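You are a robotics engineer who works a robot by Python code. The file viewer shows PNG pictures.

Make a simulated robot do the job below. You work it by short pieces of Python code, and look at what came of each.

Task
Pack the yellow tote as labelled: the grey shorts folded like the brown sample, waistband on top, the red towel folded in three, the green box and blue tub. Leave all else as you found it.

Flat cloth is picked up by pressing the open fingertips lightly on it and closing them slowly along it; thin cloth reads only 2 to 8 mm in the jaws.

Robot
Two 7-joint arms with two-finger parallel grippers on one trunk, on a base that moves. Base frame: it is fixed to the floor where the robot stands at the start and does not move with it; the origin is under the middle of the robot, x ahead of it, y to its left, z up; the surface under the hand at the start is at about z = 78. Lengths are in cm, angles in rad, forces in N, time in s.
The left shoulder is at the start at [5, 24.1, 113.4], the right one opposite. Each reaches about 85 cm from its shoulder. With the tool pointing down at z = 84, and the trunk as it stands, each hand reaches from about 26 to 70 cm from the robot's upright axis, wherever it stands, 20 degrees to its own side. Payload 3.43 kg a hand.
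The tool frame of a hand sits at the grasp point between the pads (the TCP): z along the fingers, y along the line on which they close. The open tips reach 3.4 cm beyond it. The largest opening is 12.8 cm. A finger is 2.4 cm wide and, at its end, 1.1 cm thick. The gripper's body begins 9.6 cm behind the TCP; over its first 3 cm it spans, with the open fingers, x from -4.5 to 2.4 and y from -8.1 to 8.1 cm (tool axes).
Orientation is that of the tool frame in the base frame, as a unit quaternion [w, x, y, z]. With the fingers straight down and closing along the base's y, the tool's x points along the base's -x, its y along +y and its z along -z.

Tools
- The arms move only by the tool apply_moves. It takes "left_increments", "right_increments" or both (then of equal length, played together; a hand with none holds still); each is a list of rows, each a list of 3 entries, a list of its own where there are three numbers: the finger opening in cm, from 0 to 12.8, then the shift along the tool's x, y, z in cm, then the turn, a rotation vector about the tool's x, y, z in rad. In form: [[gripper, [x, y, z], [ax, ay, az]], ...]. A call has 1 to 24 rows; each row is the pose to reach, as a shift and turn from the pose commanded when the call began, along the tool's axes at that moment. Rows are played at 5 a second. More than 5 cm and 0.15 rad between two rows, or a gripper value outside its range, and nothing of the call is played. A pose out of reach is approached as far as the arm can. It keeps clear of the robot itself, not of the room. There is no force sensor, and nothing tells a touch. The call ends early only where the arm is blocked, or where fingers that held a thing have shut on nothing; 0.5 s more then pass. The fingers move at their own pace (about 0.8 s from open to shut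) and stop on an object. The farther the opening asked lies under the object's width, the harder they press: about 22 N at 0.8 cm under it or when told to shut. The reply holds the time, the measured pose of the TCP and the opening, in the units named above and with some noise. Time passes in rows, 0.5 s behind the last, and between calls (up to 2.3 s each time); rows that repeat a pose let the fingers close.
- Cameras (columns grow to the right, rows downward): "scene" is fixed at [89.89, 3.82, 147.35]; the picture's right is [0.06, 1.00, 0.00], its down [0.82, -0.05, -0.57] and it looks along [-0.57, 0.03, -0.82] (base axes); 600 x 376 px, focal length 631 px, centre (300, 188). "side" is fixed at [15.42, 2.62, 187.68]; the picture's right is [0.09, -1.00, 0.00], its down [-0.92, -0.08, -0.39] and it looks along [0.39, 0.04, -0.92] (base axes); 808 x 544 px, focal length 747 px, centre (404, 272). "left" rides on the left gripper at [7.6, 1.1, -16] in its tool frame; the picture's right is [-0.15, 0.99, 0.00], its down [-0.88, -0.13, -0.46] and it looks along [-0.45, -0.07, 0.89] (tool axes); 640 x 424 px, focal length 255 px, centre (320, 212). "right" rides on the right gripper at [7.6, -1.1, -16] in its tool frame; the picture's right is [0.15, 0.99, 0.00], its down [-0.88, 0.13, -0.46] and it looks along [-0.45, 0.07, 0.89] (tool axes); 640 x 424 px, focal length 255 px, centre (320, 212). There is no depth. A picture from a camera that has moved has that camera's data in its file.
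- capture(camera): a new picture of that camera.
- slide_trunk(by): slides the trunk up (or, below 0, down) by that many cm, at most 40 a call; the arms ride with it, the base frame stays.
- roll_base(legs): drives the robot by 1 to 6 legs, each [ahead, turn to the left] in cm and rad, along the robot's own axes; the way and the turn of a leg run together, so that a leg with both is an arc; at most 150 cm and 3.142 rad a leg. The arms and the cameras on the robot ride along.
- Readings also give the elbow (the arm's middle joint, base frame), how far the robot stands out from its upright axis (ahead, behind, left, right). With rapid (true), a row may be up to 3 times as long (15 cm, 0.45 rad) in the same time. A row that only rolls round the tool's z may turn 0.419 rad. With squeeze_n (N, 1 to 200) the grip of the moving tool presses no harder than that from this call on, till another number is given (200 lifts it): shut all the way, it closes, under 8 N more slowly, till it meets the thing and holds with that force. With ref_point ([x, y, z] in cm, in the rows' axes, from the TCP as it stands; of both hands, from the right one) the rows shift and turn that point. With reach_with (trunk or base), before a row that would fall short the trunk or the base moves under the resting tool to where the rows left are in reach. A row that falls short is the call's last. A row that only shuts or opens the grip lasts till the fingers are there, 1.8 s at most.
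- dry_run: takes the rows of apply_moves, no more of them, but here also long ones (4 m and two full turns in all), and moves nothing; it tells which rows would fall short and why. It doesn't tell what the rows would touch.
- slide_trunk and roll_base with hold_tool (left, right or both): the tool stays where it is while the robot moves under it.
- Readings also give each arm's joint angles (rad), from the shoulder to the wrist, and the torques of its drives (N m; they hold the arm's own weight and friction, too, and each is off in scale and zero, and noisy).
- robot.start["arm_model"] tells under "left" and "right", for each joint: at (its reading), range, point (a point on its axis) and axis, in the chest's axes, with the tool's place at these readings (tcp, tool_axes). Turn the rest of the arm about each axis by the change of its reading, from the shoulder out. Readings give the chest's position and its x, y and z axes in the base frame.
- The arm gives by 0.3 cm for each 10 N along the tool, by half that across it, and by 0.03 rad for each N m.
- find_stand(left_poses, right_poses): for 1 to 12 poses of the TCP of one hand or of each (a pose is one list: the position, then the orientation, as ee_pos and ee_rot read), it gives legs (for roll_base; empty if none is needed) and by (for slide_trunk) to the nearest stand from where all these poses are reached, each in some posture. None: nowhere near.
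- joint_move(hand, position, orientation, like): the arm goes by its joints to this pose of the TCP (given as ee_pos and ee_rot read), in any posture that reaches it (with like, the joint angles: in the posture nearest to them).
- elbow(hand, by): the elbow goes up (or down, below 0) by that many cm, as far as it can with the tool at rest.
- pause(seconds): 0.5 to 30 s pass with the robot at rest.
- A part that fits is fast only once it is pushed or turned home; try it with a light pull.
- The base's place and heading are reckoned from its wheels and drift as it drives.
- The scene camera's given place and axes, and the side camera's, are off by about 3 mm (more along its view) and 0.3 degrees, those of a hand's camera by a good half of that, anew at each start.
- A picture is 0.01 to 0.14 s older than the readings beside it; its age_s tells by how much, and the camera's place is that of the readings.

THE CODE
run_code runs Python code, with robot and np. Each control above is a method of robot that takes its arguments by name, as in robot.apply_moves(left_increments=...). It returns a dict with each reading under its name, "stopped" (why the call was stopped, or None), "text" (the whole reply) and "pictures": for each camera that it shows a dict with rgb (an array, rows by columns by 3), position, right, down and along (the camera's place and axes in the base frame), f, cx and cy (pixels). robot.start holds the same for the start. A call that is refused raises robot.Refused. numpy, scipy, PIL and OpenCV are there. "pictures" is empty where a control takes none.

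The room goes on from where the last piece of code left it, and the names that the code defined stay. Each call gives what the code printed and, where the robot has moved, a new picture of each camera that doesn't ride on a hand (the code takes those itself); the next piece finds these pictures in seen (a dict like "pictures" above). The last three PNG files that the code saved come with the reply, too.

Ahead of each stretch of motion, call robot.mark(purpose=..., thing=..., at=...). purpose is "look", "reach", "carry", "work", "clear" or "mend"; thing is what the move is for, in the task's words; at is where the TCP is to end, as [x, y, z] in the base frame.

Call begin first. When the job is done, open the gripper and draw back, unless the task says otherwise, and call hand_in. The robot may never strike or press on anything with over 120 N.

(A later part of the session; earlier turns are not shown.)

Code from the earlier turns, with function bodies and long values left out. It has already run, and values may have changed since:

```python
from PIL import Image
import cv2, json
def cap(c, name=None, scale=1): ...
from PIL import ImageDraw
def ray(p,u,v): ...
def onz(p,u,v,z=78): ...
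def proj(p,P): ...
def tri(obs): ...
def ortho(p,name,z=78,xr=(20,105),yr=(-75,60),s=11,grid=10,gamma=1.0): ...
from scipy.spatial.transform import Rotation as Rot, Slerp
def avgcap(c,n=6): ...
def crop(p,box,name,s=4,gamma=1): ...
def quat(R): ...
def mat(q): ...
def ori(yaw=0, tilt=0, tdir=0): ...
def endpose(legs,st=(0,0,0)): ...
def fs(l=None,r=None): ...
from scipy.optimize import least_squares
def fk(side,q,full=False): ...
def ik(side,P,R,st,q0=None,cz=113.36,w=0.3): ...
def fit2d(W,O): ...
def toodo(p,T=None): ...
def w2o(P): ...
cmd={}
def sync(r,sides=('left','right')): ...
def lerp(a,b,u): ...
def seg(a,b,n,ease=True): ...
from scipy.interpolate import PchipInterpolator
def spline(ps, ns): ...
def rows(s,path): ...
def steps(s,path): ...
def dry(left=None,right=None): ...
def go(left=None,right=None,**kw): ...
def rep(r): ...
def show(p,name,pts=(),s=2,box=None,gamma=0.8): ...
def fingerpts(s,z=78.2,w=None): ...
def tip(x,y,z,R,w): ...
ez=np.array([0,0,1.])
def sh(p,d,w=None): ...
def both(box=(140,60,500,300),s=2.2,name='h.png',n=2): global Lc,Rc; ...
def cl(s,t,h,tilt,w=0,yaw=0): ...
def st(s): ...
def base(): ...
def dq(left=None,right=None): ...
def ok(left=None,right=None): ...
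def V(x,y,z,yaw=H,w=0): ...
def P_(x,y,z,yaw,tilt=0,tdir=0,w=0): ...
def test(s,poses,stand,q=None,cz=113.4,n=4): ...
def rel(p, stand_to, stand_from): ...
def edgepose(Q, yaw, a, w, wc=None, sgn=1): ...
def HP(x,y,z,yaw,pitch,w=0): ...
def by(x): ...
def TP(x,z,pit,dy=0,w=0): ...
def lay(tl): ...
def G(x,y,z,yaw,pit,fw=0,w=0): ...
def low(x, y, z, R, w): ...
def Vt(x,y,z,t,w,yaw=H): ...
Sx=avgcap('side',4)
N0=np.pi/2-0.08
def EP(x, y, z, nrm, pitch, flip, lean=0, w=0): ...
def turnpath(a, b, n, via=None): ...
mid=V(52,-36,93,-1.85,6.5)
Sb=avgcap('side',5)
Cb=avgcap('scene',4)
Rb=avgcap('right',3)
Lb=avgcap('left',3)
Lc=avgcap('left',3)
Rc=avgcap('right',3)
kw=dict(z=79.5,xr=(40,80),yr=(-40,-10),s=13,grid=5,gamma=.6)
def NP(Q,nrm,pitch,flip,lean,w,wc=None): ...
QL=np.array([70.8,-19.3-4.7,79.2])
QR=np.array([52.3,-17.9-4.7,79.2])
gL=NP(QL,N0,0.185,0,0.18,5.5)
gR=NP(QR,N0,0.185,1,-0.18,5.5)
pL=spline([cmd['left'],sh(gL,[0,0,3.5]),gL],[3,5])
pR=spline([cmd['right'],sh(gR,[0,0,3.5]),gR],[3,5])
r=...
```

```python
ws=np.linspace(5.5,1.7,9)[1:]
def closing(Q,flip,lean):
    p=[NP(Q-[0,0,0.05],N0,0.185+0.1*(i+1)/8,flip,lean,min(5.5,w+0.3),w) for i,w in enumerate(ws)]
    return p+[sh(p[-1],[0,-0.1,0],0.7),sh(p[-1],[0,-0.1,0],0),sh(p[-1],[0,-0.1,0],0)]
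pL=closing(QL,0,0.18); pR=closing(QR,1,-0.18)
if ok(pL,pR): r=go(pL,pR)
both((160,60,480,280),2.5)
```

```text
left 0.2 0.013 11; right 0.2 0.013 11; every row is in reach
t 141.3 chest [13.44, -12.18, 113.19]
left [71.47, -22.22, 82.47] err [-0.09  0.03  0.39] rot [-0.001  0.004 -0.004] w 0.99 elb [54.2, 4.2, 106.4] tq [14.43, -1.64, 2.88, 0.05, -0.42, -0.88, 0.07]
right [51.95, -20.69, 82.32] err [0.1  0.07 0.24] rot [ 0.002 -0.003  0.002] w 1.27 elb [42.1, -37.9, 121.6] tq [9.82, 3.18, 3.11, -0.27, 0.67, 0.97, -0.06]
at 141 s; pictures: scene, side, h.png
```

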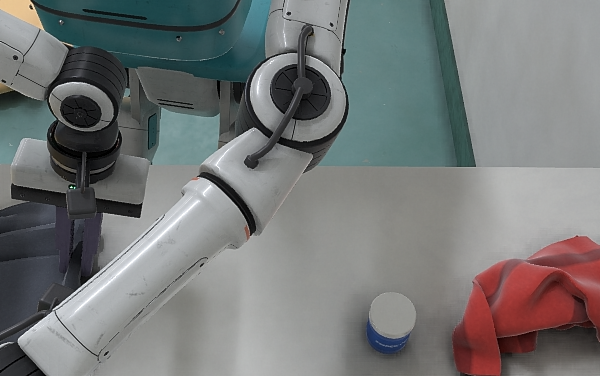

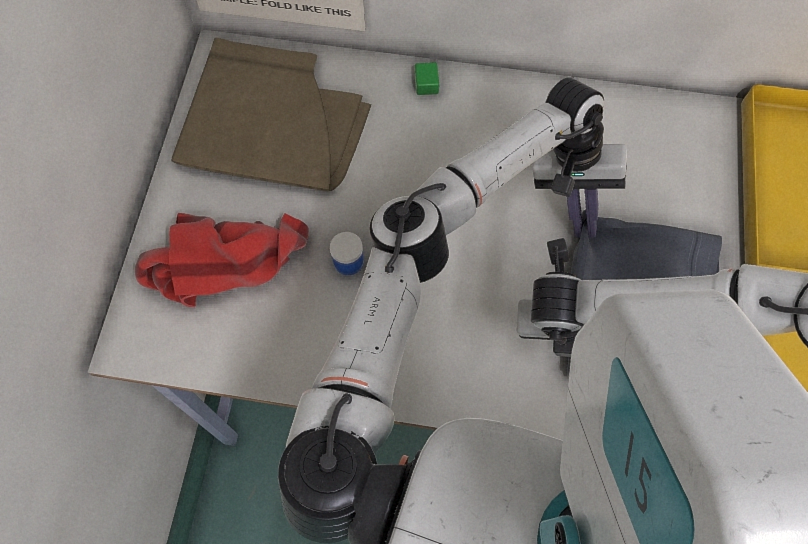

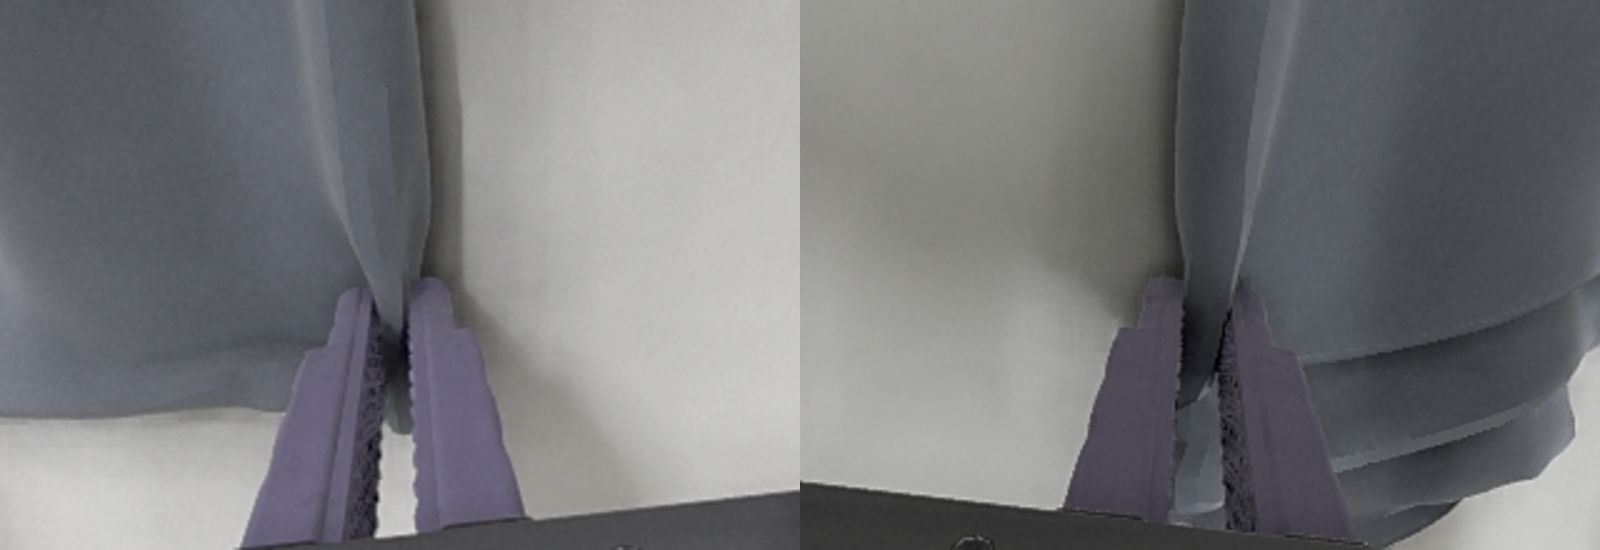

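```python
def tipc(s): return cmd[s][0]+3.4*cmd[s][1][:,2]
cl_,cr_=tipc('left'),tipc('right'); print(cl_,cr_,np.linalg.norm(cl_-cr_)); SEP=np.linalg.norm(cl_-cr_)+0.2
def PAIR(c,nrm,pitch,w=0,lean=0.18,sep=None):
    t=np.array([np.sin(nrm),-np.cos(nrm),0])*(sep or SEP)/2; c=np.array(c,float)
    return EP(*(c+t),nrm,pitch,0,lean,w),EP(*(c-t),nrm,pitch,1,-lean,w)
def pairpath(keys,ns,**k):
    # keys: x,y,z,nrm,pitch,w
    K=np.array(keys,float); T=np.r_[0,np.cumsum(ns)]; A=PchipInterpolator(T,K)(np.arange(1,T[-1]+1))
    P=[PAIR(a[:3],a[3],a[4],a[5],**k) for a in A]
    return [p[0] for p in P],[p[1] for p in P]
c0=(cl_+cr_)/2; key0=[*c0,N0,0.285,0]
key1=[c0[0]-0.5,c0[1]-4,90,N0,0.2,0]; key2=[c0[0]-1,c0[1]-5,107,N0+0.15,0.1,0]
pL,pR=pairpath([key0,key1,key2],[7,8])
robot.mark(purpose="carry",thing="grey shorts",at=np.round(pR[-1][0],1).tolist())
if ok(pL,pR): r=go(pL,pR)
both((0,0,640,330),1.25)
```

```text
[ 70.87669107 -23.14340763  78.86884255] [ 52.37669107 -21.74340763  78.86884255] 18.552897347853776
left 2.39 0.031 15; right 2.41 0.031 15; left hand would fall short: row 10, 11, 12, 13, 14, 15 (row 10: the arm is stretched; short by 1.0 cm and 0.017 rad; no clear posture reaches the last pose from here; it does with the base 10.0 cm ahead and 0.0 to the left; it does with the tool turned by [-0.506, -0.035, 0.087] rad about the base axes; with reach_with the robot looks for a place from which the rows are in reach)
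at 141 s; pictures: scene, side, h.png
```

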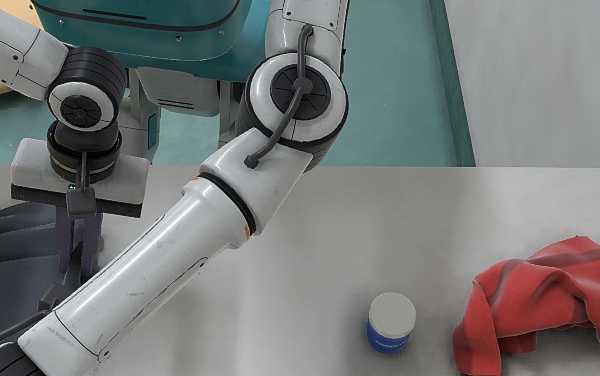

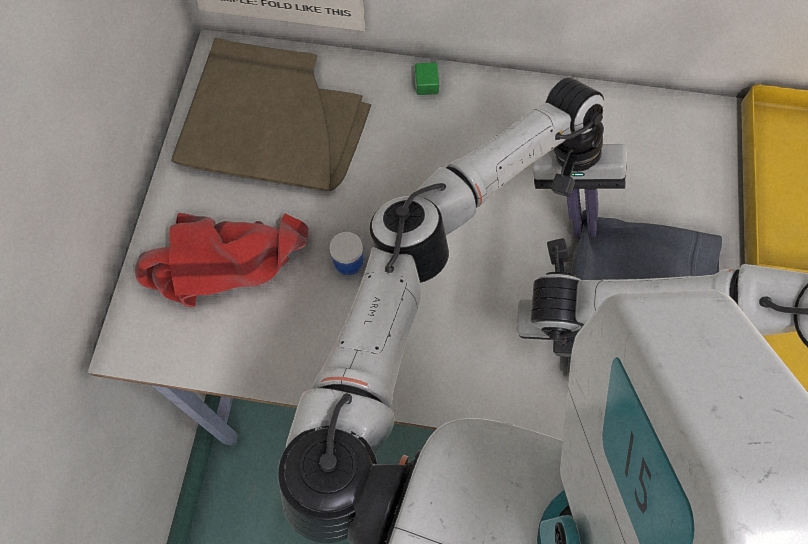

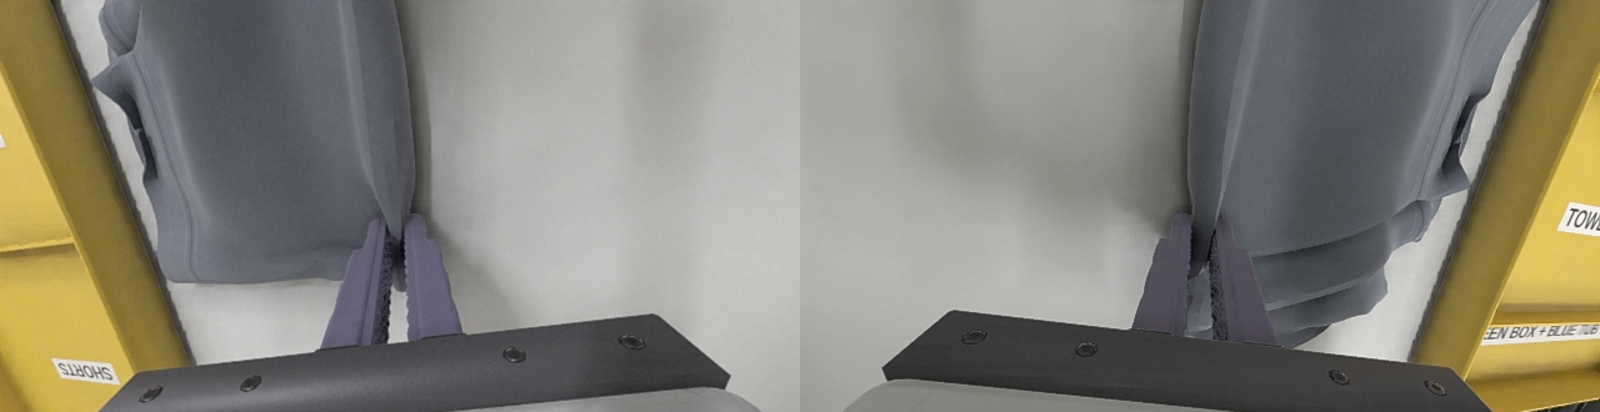

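```python
key1=[61,-21.5,90,N0+0.03,0.25,0]; key2=[59.5,-17,106,N0+0.3,0.28,0]
pL,pR=pairpath([key0,key1,key2],[7,9])
robot.mark(purpose="carry",thing="grey shorts",at=np.round(pR[-1][0],1).tolist())
if ok(pL,pR): r=go(pL,pR)
both((0,0,640,330),1.25)
```

```text
left 2.21 0.044 16; right 1.89 0.044 16; every row is in reach
t 145.1 chest [13.56, -12.24, 113.22]
left [68.98, -14.02, 109.12] err [-0.06 -0.1  -0.09] rot [-0.001  0.003 -0.004] w 0.81 elb [54.7, 14.3, 118.6] tq [16.89, -0.26, 6.18, -0.48, -0.39, -0.65, 0.11]
right [49.63, -18.31, 109.3] err [ 0.08 -0.03  0.09] rot [ 0.003 -0.001 -0.003] w 1.2 elb [35.0, -41.6, 133.8] tq [10.32, 4.54, 5.04, -4.63, 0.2, 0.76, -0.09]
at 145 s; pictures: scene, side, h.png
```

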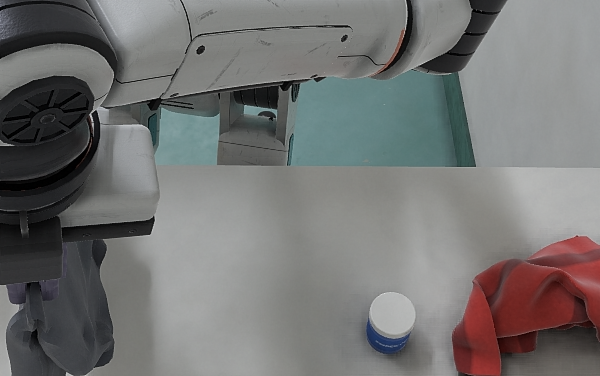

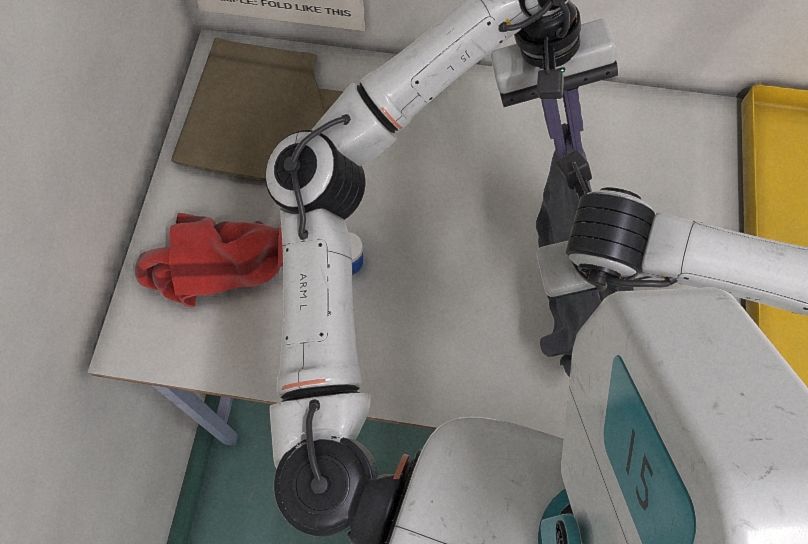

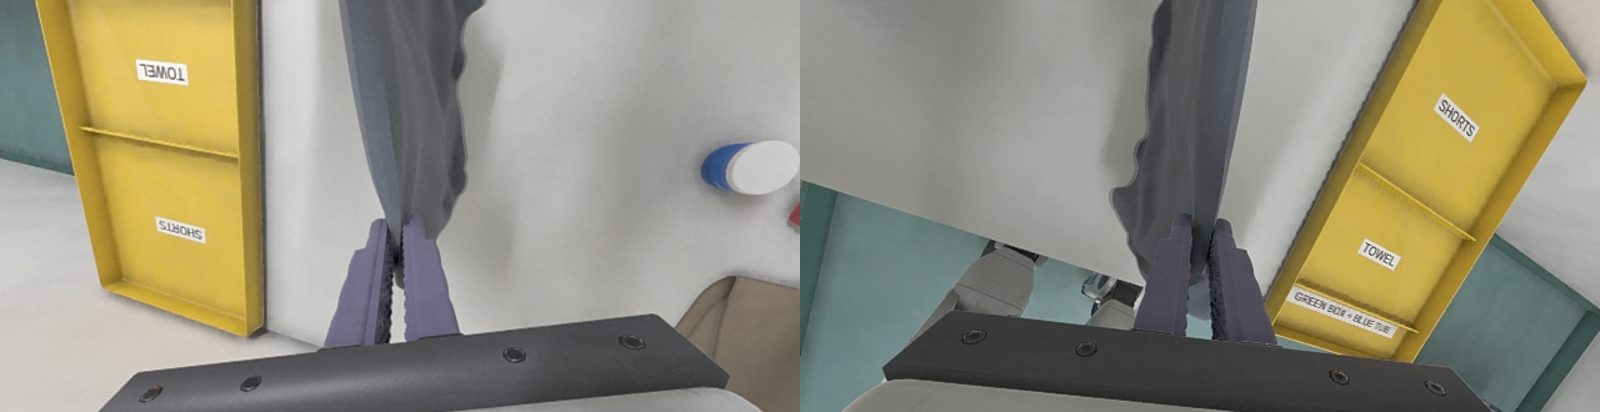

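```python
b=base(); hx=np.array([np.cos(b[2]),np.sin(b[2])])
key3=[*(np.array(b[:2])+52*hx),108,b[2]+np.pi,0.45,0]
pL,pR=pairpath([key2,key3],[12])
pL2,pR2=pairpath([key2,list((np.array(key2)+key3)/2),key3],[6,6])
robot.mark(purpose="carry",thing="grey shorts",at=np.round(pR[-1][0],1).tolist())
if ok(pL2,pR2): r=go(pL2,pR2)
both((0,0,640,330),1.25)
Sx=avgcap('side',4);Cx=avgcap('scene',4);crop(Sx,(450,60,808,380),'a.png',3,0.55)
```

```text
left 0.81 0.092 12; right 1.67 0.092 12; every row is in reach
t 148.1 chest [13.55, -12.22, 113.29]
left [64.98, -15.43, 110.99] err [-0.01 -0.07 -0.02] rot [-0.001  0.003 -0.002] w 0.78 elb [53.31, 18.9, 120.5] tq [14.17, -0.75, 6.46, -2.55, -0.81, 0.33, 0.11]
right [59.99, -34.7, 110.98] err [ 0.05 -0.02 -0.03] rot [ 0.004 -0.     0.008] w 0.86 elb [30.1, -58.9, 126.0] tq [12.94, 1.63, 5.8, -3.72, -0.87, 0.34, -0.07]
at 149 s; pictures: scene, side, h.png, a.png
```

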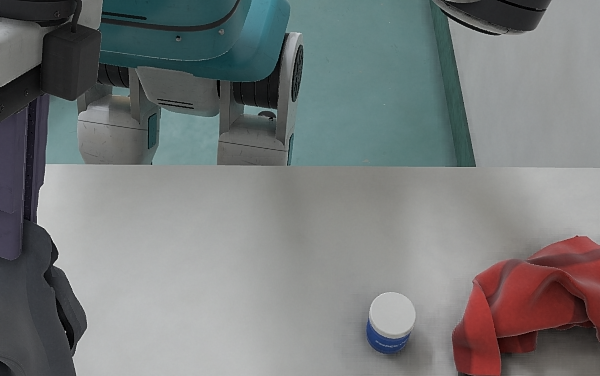

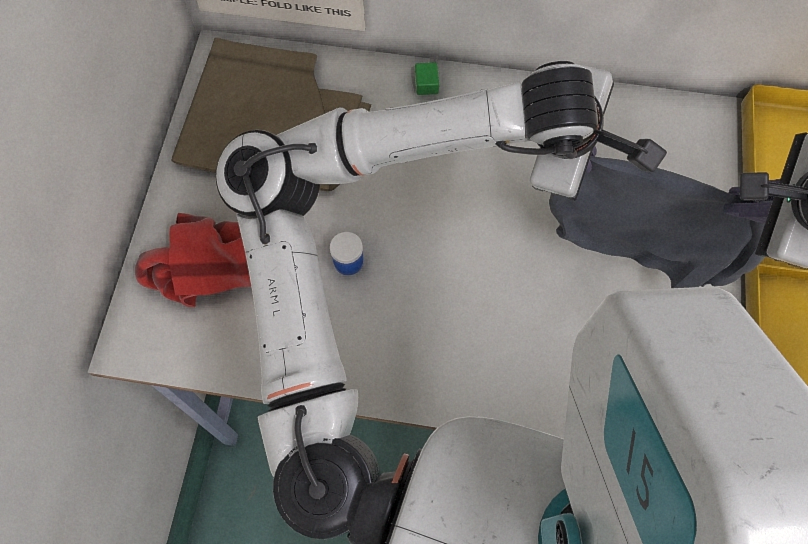

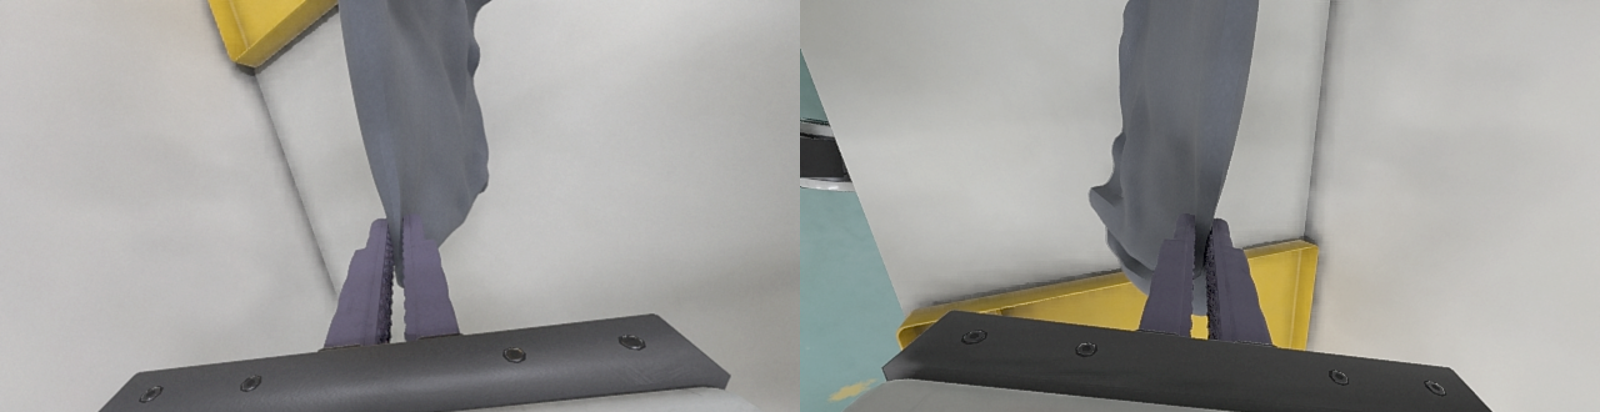

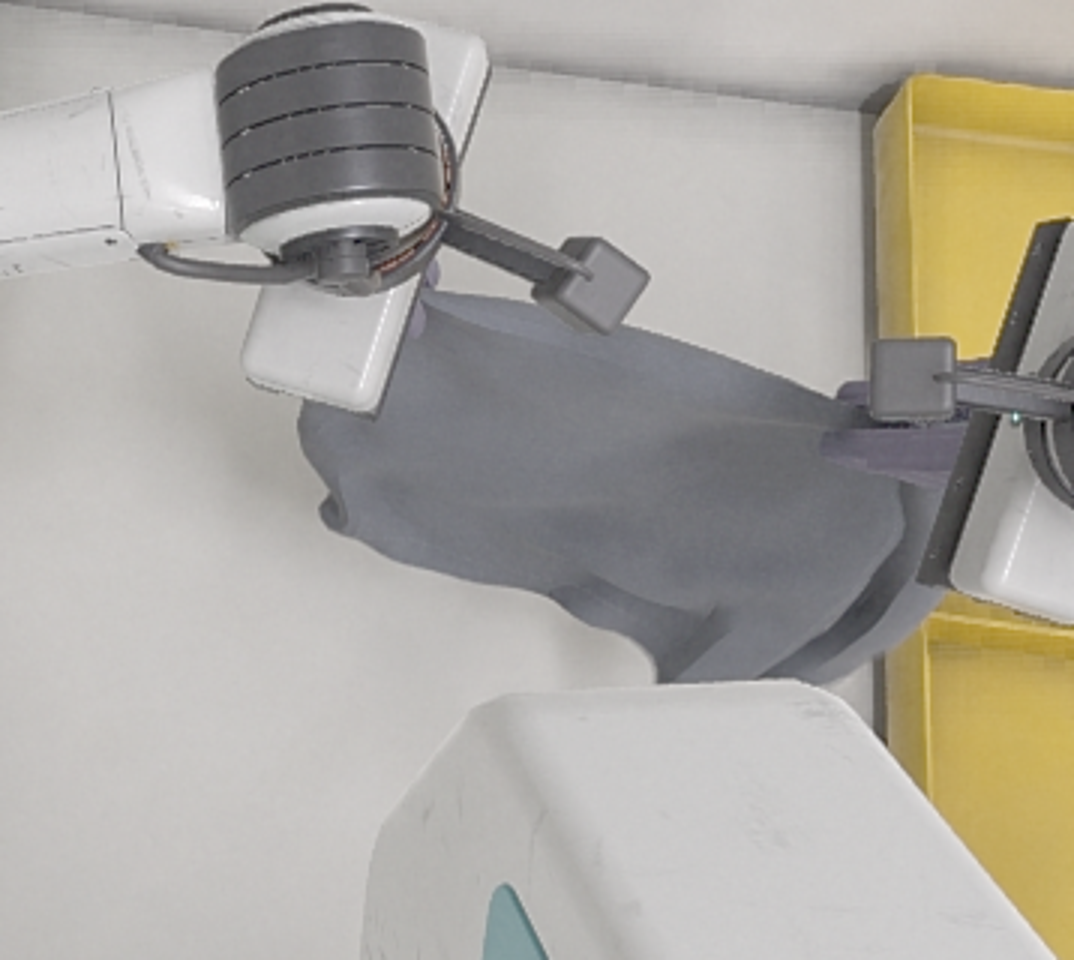

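```python
def planeview(p,c,nrm,off,name=None,wr=(-22,22),hr=(-32,6),s=14,gamma=.55):
    t=np.array([np.sin(nrm),-np.cos(nrm),0]); n=np.array([np.cos(nrm),np.sin(nrm),0])
    u=wr[1]-np.arange(int((wr[1]-wr[0])*s))/s; v=hr[1]-np.arange(int((hr[1]-hr[0])*s))/s
    Vv,U=np.meshgrid(v,u,indexing='ij'); P=np.array(c)+off*n+U[...,None]*t+Vv[...,None]*ez
    uv=proj(p,P).astype(np.float32); im=cv2.remap(p['rgb'],uv[...,0],uv[...,1],cv2.INTER_CUBIC)
    im=Image.fromarray((255*(im/255.)**gamma).astype(np.uint8)); d=ImageDraw.Draw(im,'RGBA')
    for h in range(-30,6,5): d.line([(0,(hr[1]-h)*s),(im.width,(hr[1]-h)*s)],fill=(0,255,255,70)); d.text((2,(hr[1]-h)*s),str(h),fill=(255,255,0))
    for w in range(-20,21,5): d.line([((wr[1]-w)*s,0),((wr[1]-w)*s,im.height)],fill=(0,255,255,70)); d.text(((wr[1]-w)*s,2),str(w),fill=(255,255,0))
    return np.array(im)
Sx=avgcap('side',8);Cx=avgcap('scene',6);Lc=avgcap('left',4);Rc=avgcap('right',4)
Image.fromarray(np.hstack([planeview(toodo(Sx),key3[:3],key3[3],2),planeview(toodo(Cx),key3[:3],key3[3],-1)])).save('a.png')
crop(Cx,(0,150,150,376),'b.png',5,0.5)
both((220,0,460,260),3.2)
```

```text
at 151 s; pictures: a.png, b.png, h.png
```

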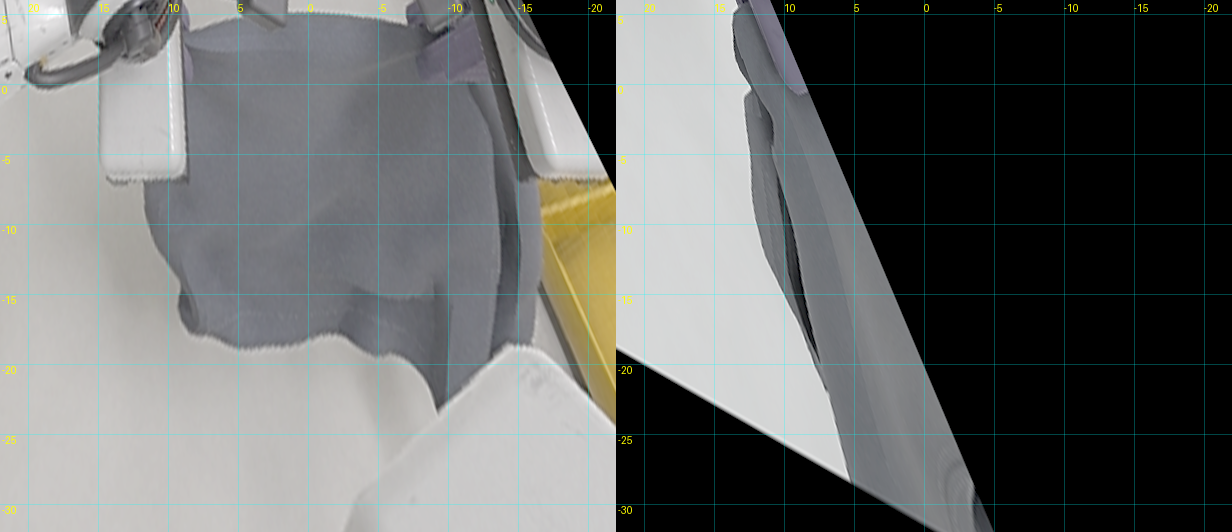

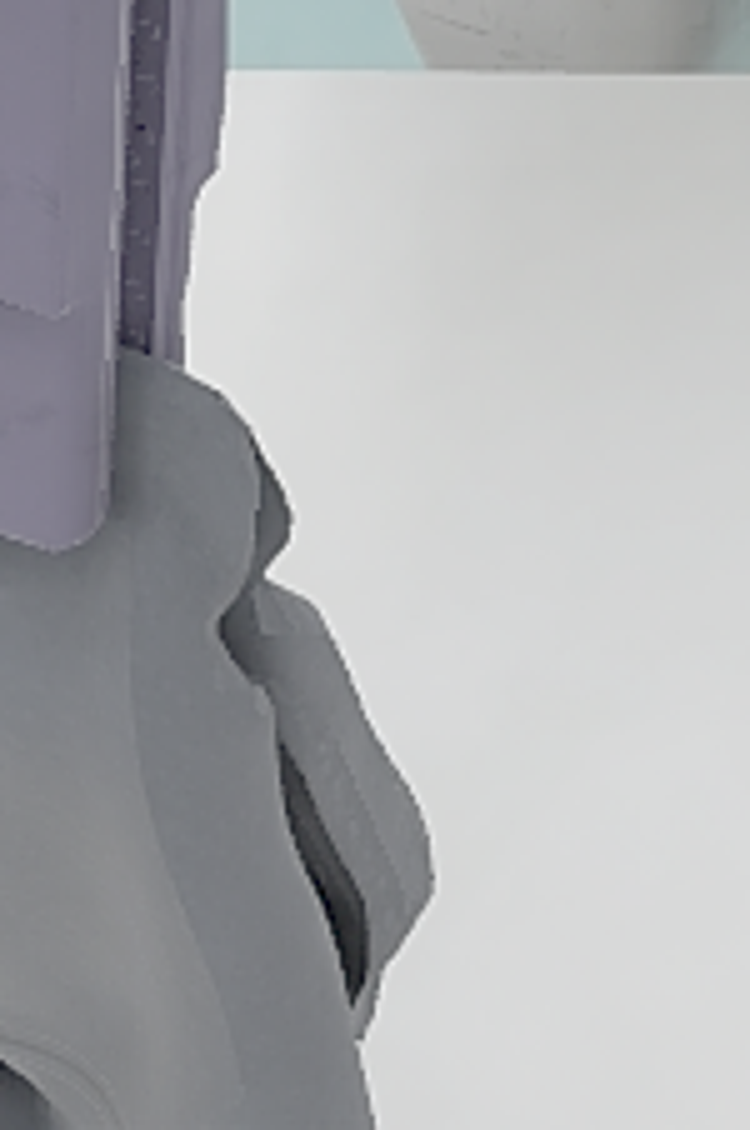

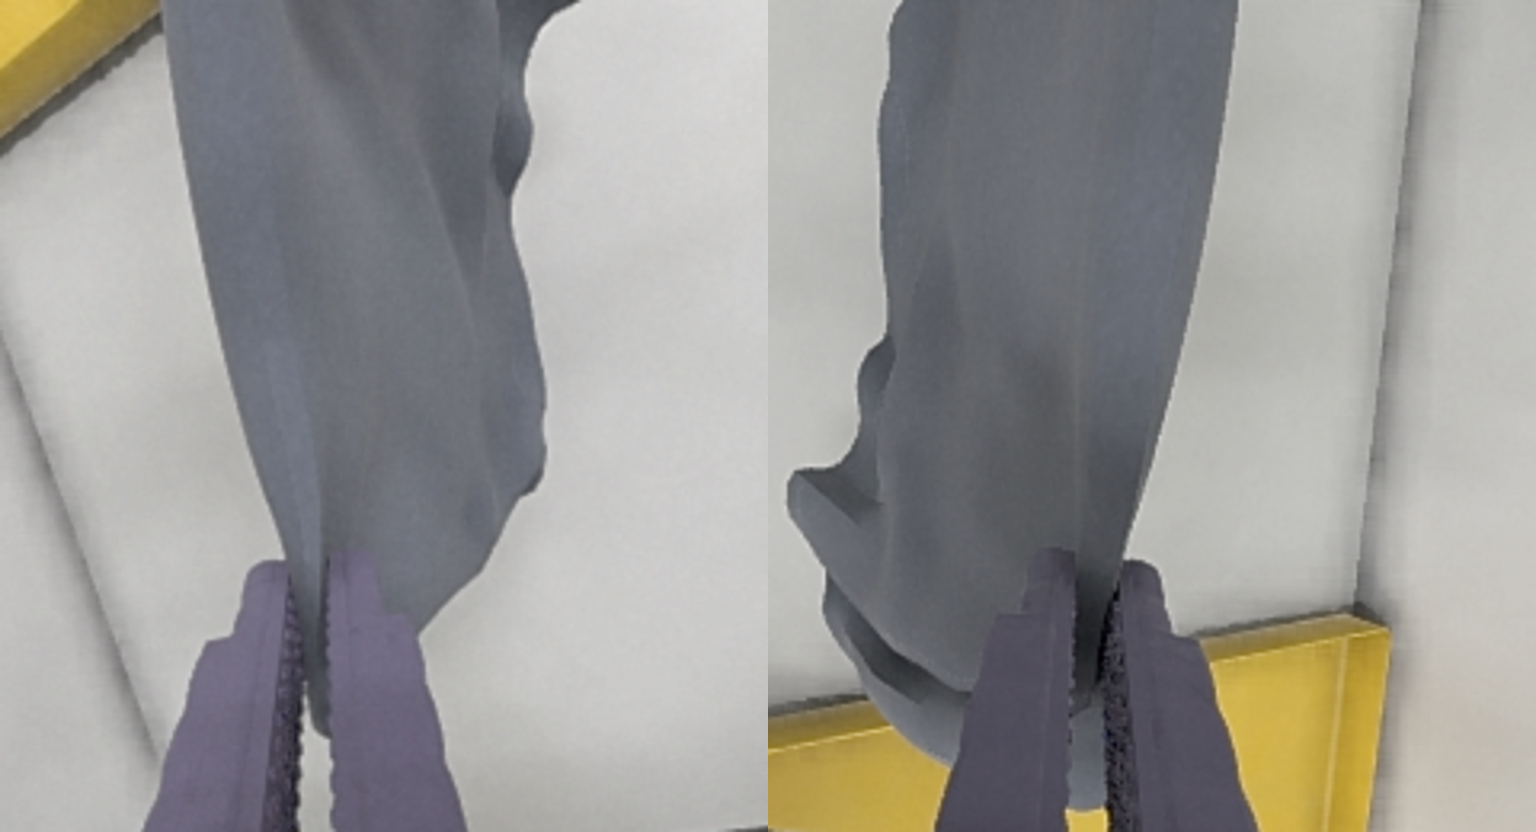

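```python
b=base()
def solve_legs(make,x0,target):
    s=least_squares(lambda v:np.array(endpose_(make(v),b))-target,x0); return make(s.x)
def endpose_(legs,st):
    x,y,h=st
    for a,t in legs:
        if abs(t)<1e-6: x+=a*np.cos(h);y+=a*np.sin(h)
        else:
            r_=a/t; x+=r_*(np.sin(h+t)-np.sin(h)); y+=-r_*(np.cos(h+t)-np.cos(h)); h+=t
    return x,y,h
def clearance(legs,st):
    m=99
    for i,(a,t) in enumerate(legs):
        for u in np.linspace(0,1,15):
            x,y,h=endpose_(legs[:i]+[[a*u,t*u]],st)
            for px,py in((12.5,18),(12.5,-18),(-28,18),(-28,-18)):
                X=x+px*np.cos(h)-py*np.sin(h);Y=y+px*np.sin(h)+py*np.cos(h)
                m=min(m,37.7+0.075*Y-X)
    return round(m,1)
lg=solve_legs(lambda v:[[-7,float(v[0])],[float(v[1]),0],[11,float(v[2])]],[-1.35,45,1.5],np.array([13.5,-61.5,-0.072]))
print(lg,clearance(lg,b),[np.round(endpose_(lg[:i+1],b),2) for i in range(3)])
```

```text
[[-7, -1.3744266247750743], [47.1321737681557, 0], [11, 1.5581012345072522]] 3.0 [array([ 9.75, -6.99, -1.63]), array([  6.96, -54.04,  -1.63]), array([ 13.5 , -61.5 ,  -0.07])]
at 151 s; pictures: none, as the robot has not moved
```

```python
robot.mark(purpose="carry",thing="grey shorts",at=[63,-75,111])
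r=robot.roll_base(legs=lg); sync(r); print(r['text'])
Lc=avgcap('left',3);Rc=avgcap('right',3)
kw=dict(z=78.3,xr=(30,105),yr=(-100,-30),s=11,grid=10,gamma=.8)
Image.fromarray(np.hstack([np.array(ortho(p,None,**kw)) for p in (Lc,Rc)])).save('a.png')
both((0,0,640,424),1.25)
```

```text
t: 161.1
left_ee_pos: [64.37, -53.31, 110.97]
left_ee_rot: [0.088, -0.654, 0.717, -0.223]
left_width: 0.78
left_joint angles: [1.819, 0.607, -1.274, 1.792, -1.62, 1.613, -0.415]
left_joint torques: [12.66, -0.41, 6.68, -2.18, -0.83, -0.08, 0.0]
left_elbow: [45.9, -22.0, 120.4]
right_ee_pos: [63.44, -73.18, 110.96]
right_ee_rot: [0.101, 0.689, 0.683, 0.218]
right_width: 0.83
right_joint angles: [2.084, 0.635, -1.609, 1.794, -1.45, 1.391, -0.419]
right_joint torques: [12.23, 0.91, 5.63, -3.88, -0.86, 0.04, -0.09]
right_elbow: [39.1, -102.9, 126.0]
trunk travel left (down, up): [-30.4, 9.7]
robot x, y, heading: [13.39, -60.53, -0.051]
stands out: [54.0, 28.0, 47.0, 47.0]
chest position: [13.39, -60.72, 113.29]
chest axes: [[0.9988, -0.0491, -0.0002], [0.0491, 0.9988, 0.0002], [0.0002, -0.0002, 1.0]]
at 162 s; pictures: scene, side, a.png, h.png
```

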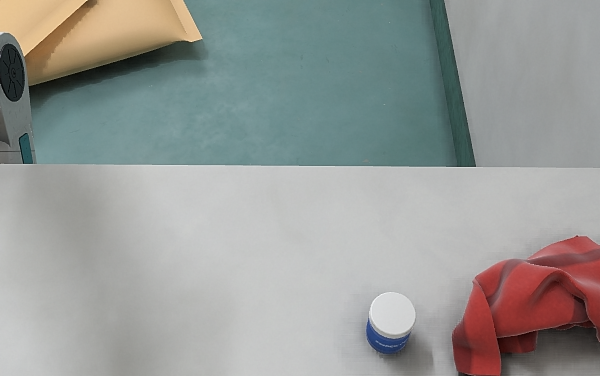

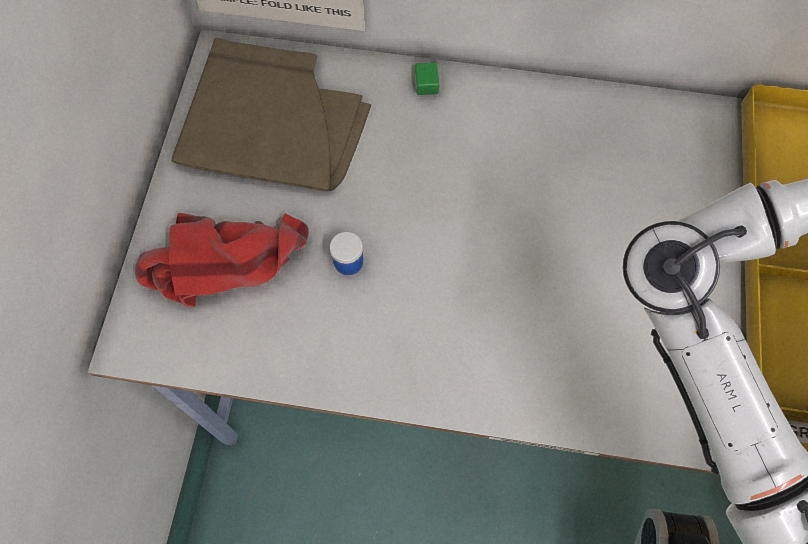

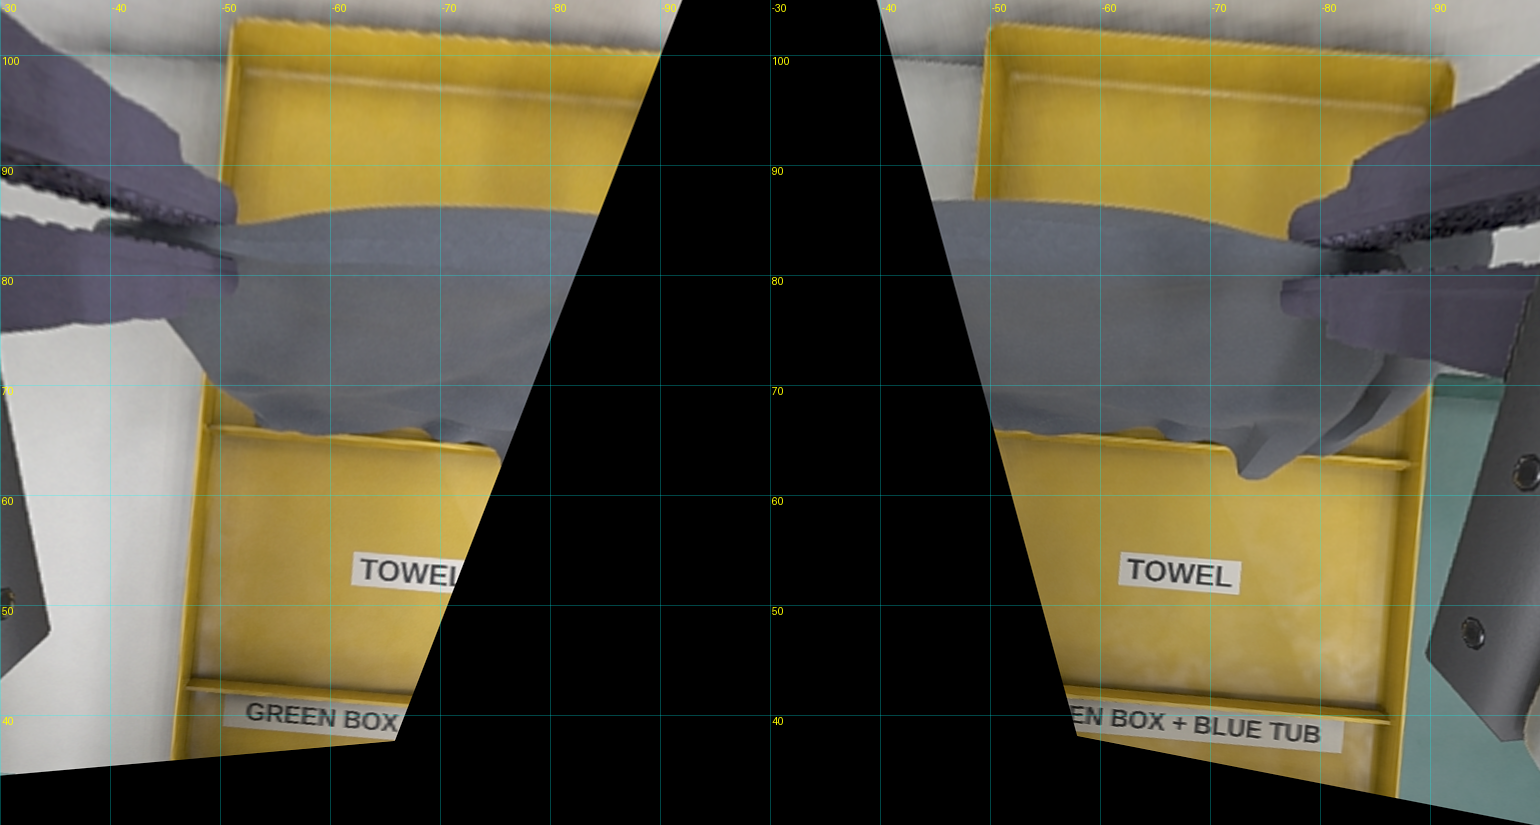

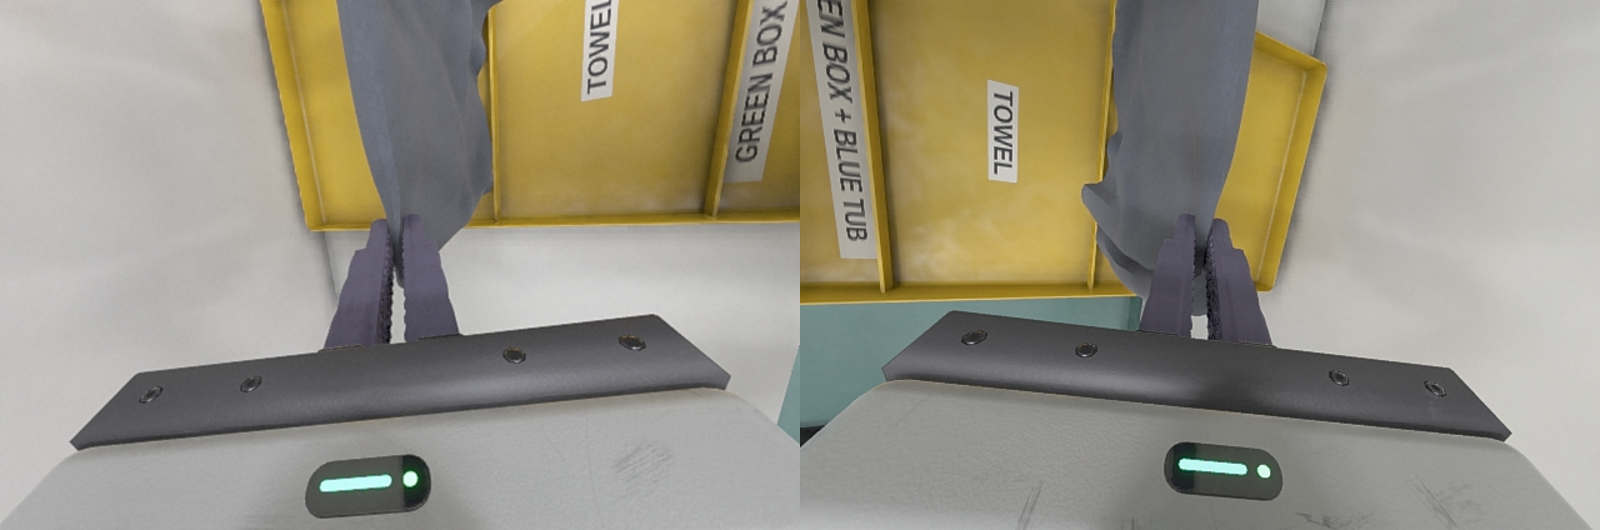

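```python
N1=np.pi-0.085
def cy(x): return -67.2-0.085*(x-52.9)+2.1
c0=(tipc('left')+tipc('right'))/2; b=base()
key0=[*c0,b[2]+np.pi,0.45,0]
pL,pR=pairpath([key0,[80,cy(80),108,N1,0.7,0],[93.5,cy(93.5),104,N1,0.9,0]],[8,9])
qL,qR=pairpath([[93.5,cy(93.5),104,N1,0.9,0],[92.5,cy(92.5),99,N1,0.87,0],[84,cy(84),92,N1,0.8,0],[76,cy(76),86.5,N1,0.8,0],[70.7,cy(70.7),81.2,N1,0.8,0]],[4,6,5,5])
ok(pL[2::3]+qL[1::2],pR[2::3]+qR[1::2])
robot.mark(purpose="carry",thing="grey shorts",at=np.round(qR[-1][0],1).tolist())
if ok(pL,pR): r=go(pL,pR)
both((0,0,640,424),1.25)
```

```text
left 6.02 0.104 15; right 5.63 0.101 15; every row is in reach
left 2.06 0.035 17; right 1.91 0.035 17; every row is in reach
t 166.2 chest [13.4, -60.72, 113.32]
left [91.76, -58.47, 106.05] err [ 0.02 -0.09 -0.03] rot [ 0.002  0.009 -0.005] w 0.78 elb [50.5, -34.8, 115.5] tq [18.6, 1.17, 5.49, -0.42, -0.87, -0.89, 0.07]
right [90.05, -78.23, 106.04] err [ 0.01  0.05 -0.04] rot [0.002 0.006 0.005] w 0.83 elb [45.7, -96.1, 118.9] tq [19.07, 1.89, 5.24, -2.14, -0.94, -0.82, -0.01]
at 166 s; pictures: scene, side, h.png
```

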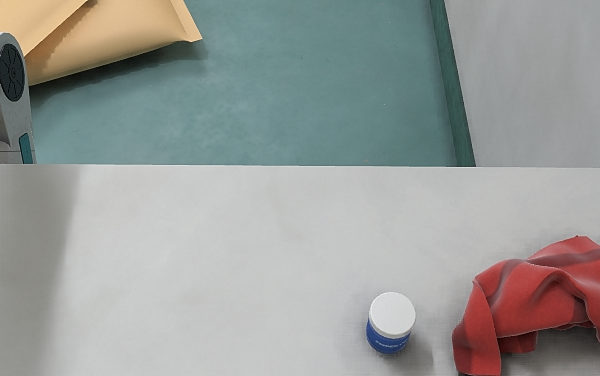

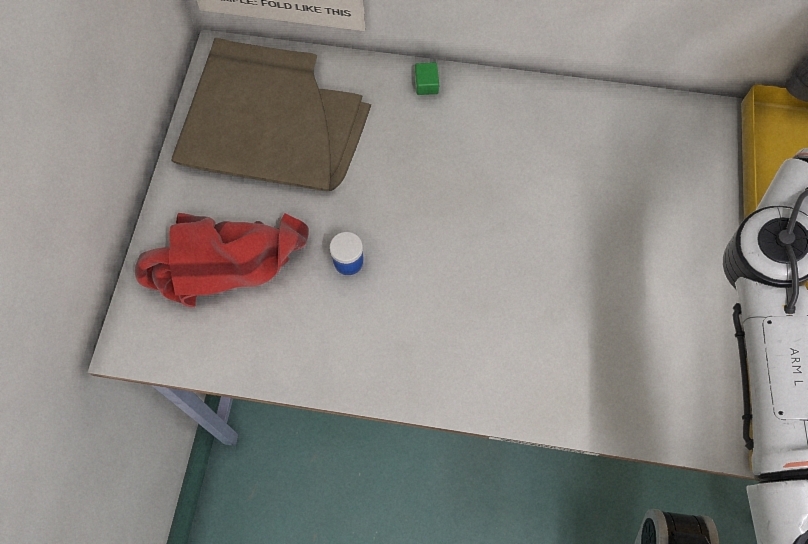

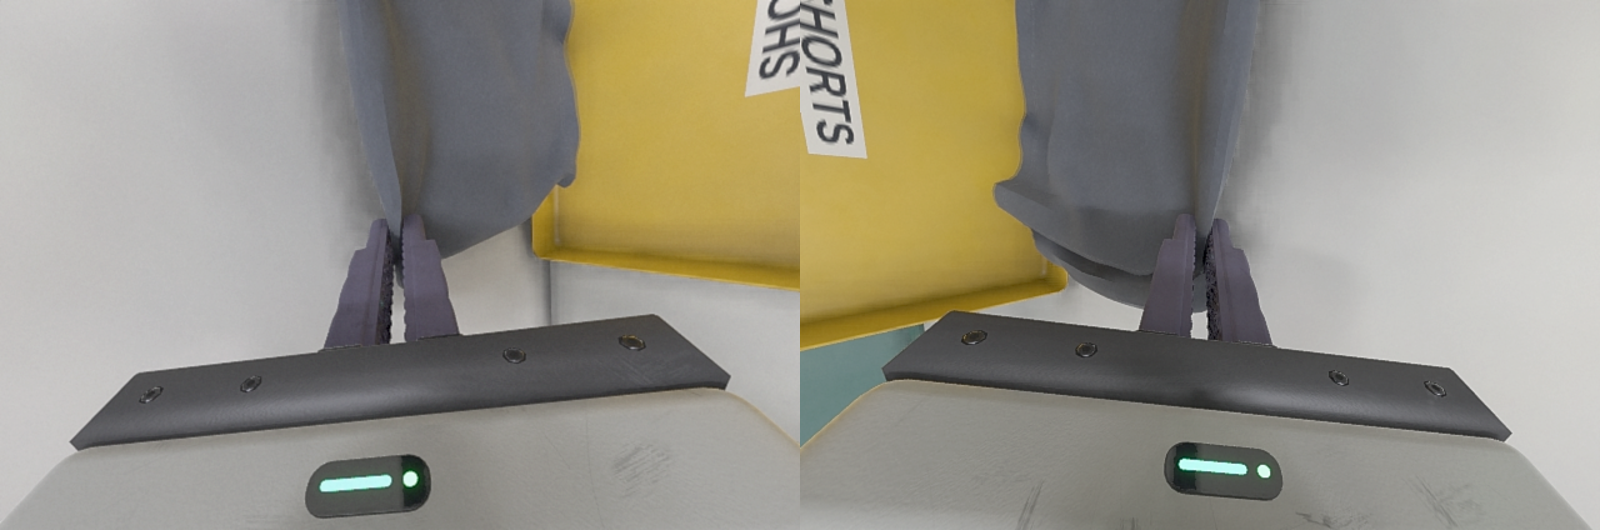

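```python
if ok(qL,qR): r=go(qL,qR)
both((0,0,640,424),1.25)
```

```text
left 2.06 0.016 20; right 2.06 0.016 20; every row is in reach
t 172.6 chest [13.4, -60.72, 113.37]
left [69.13, -56.49, 83.51] err [-0.03 -0.03 -0.02] rot [ 0.    -0.005 -0.   ] w 0.78 elb [45.4, -22.1, 104.4] tq [12.68, 0.6, 6.68, 0.58, -0.64, 0.2, 0.05]
right [67.43, -76.29, 83.54] err [-0.03  0.07  0.01] rot [ 0.006 -0.005  0.002] w 0.83 elb [40.2, -105.6, 109.9] tq [11.85, 1.51, 5.2, 0.38, -0.75, 0.54, 0.03]
at 173 s; pictures: scene, side, h.png
```

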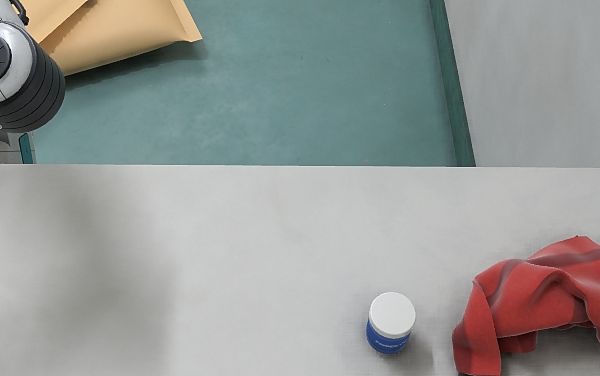

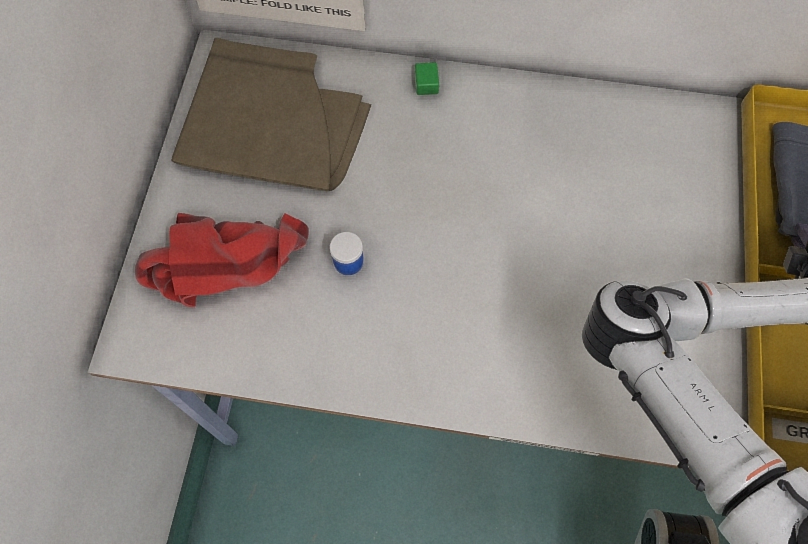

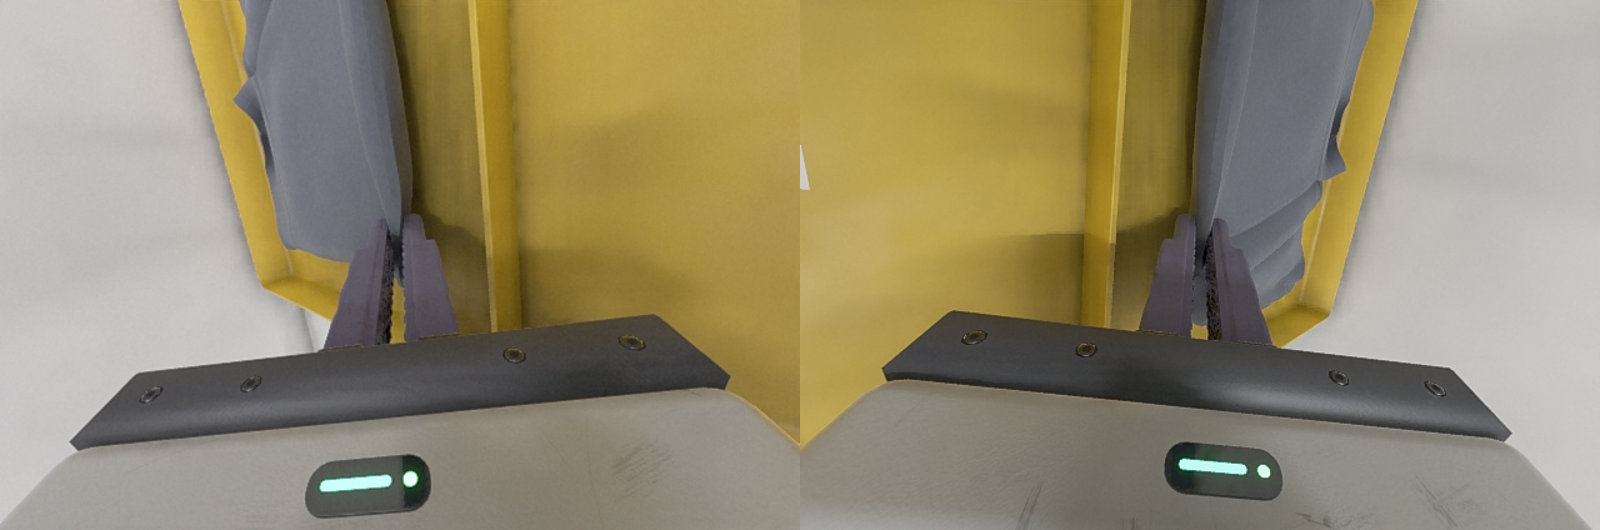

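```python
k=[70.7,cy(70.7),81.2,N1,0.8,0.8]
pL,pR=pairpath([k,[70.3,cy(70.3),81.2,N1,0.8,3.2],[70.2,cy(70.2),81.3,N1,0.8,3.4],[66.8,cy(66.8),85.2,N1,0.75,3.6],[68,cy(68),94,N1,0.5,4],[71,cy(71),102,N1,0.3,4]],[2,2,4,4,4])
robot.mark(purpose="clear",thing="grey shorts",at=np.round(pR[-1][0],1).tolist())
if ok(pL,pR): r=go(pL,pR)
Lc=avgcap('left',4);Rc=avgcap('right',4)
kw=dict(z=80,xr=(58,103),yr=(-95,-44),s=15,grid=5,gamma=.6)
Image.fromarray(np.hstack([np.array(ortho(p,None,**kw)) for p in (Lc,Rc)])).save('a.png')
both((100,0,540,300),1.8)
```

```text
left 2.68 0.076 16; right 2.68 0.076 16; every row is in reach
t 176.8 chest [13.38, -60.71, 113.12]
left [70.97, -56.65, 105.13] err [ 0.11 -0.04 -0.07] rot [-0.002  0.001 -0.003] w 3.85 elb [49.1, -28.1, 117.2] tq [15.03, -1.25, 6.24, -1.35, -0.29, -0.45, 0.04]
right [69.14, -76.47, 105.15] err [-0.03  0.03 -0.05] rot [ 0.001 -0.001  0.003] w 4.03 elb [41.9, -101.8, 121.8] tq [14.81, -0.25, 6.09, -1.72, -0.2, -0.42, 0.02]
at 177 s; pictures: scene, side, a.png, h.png
```

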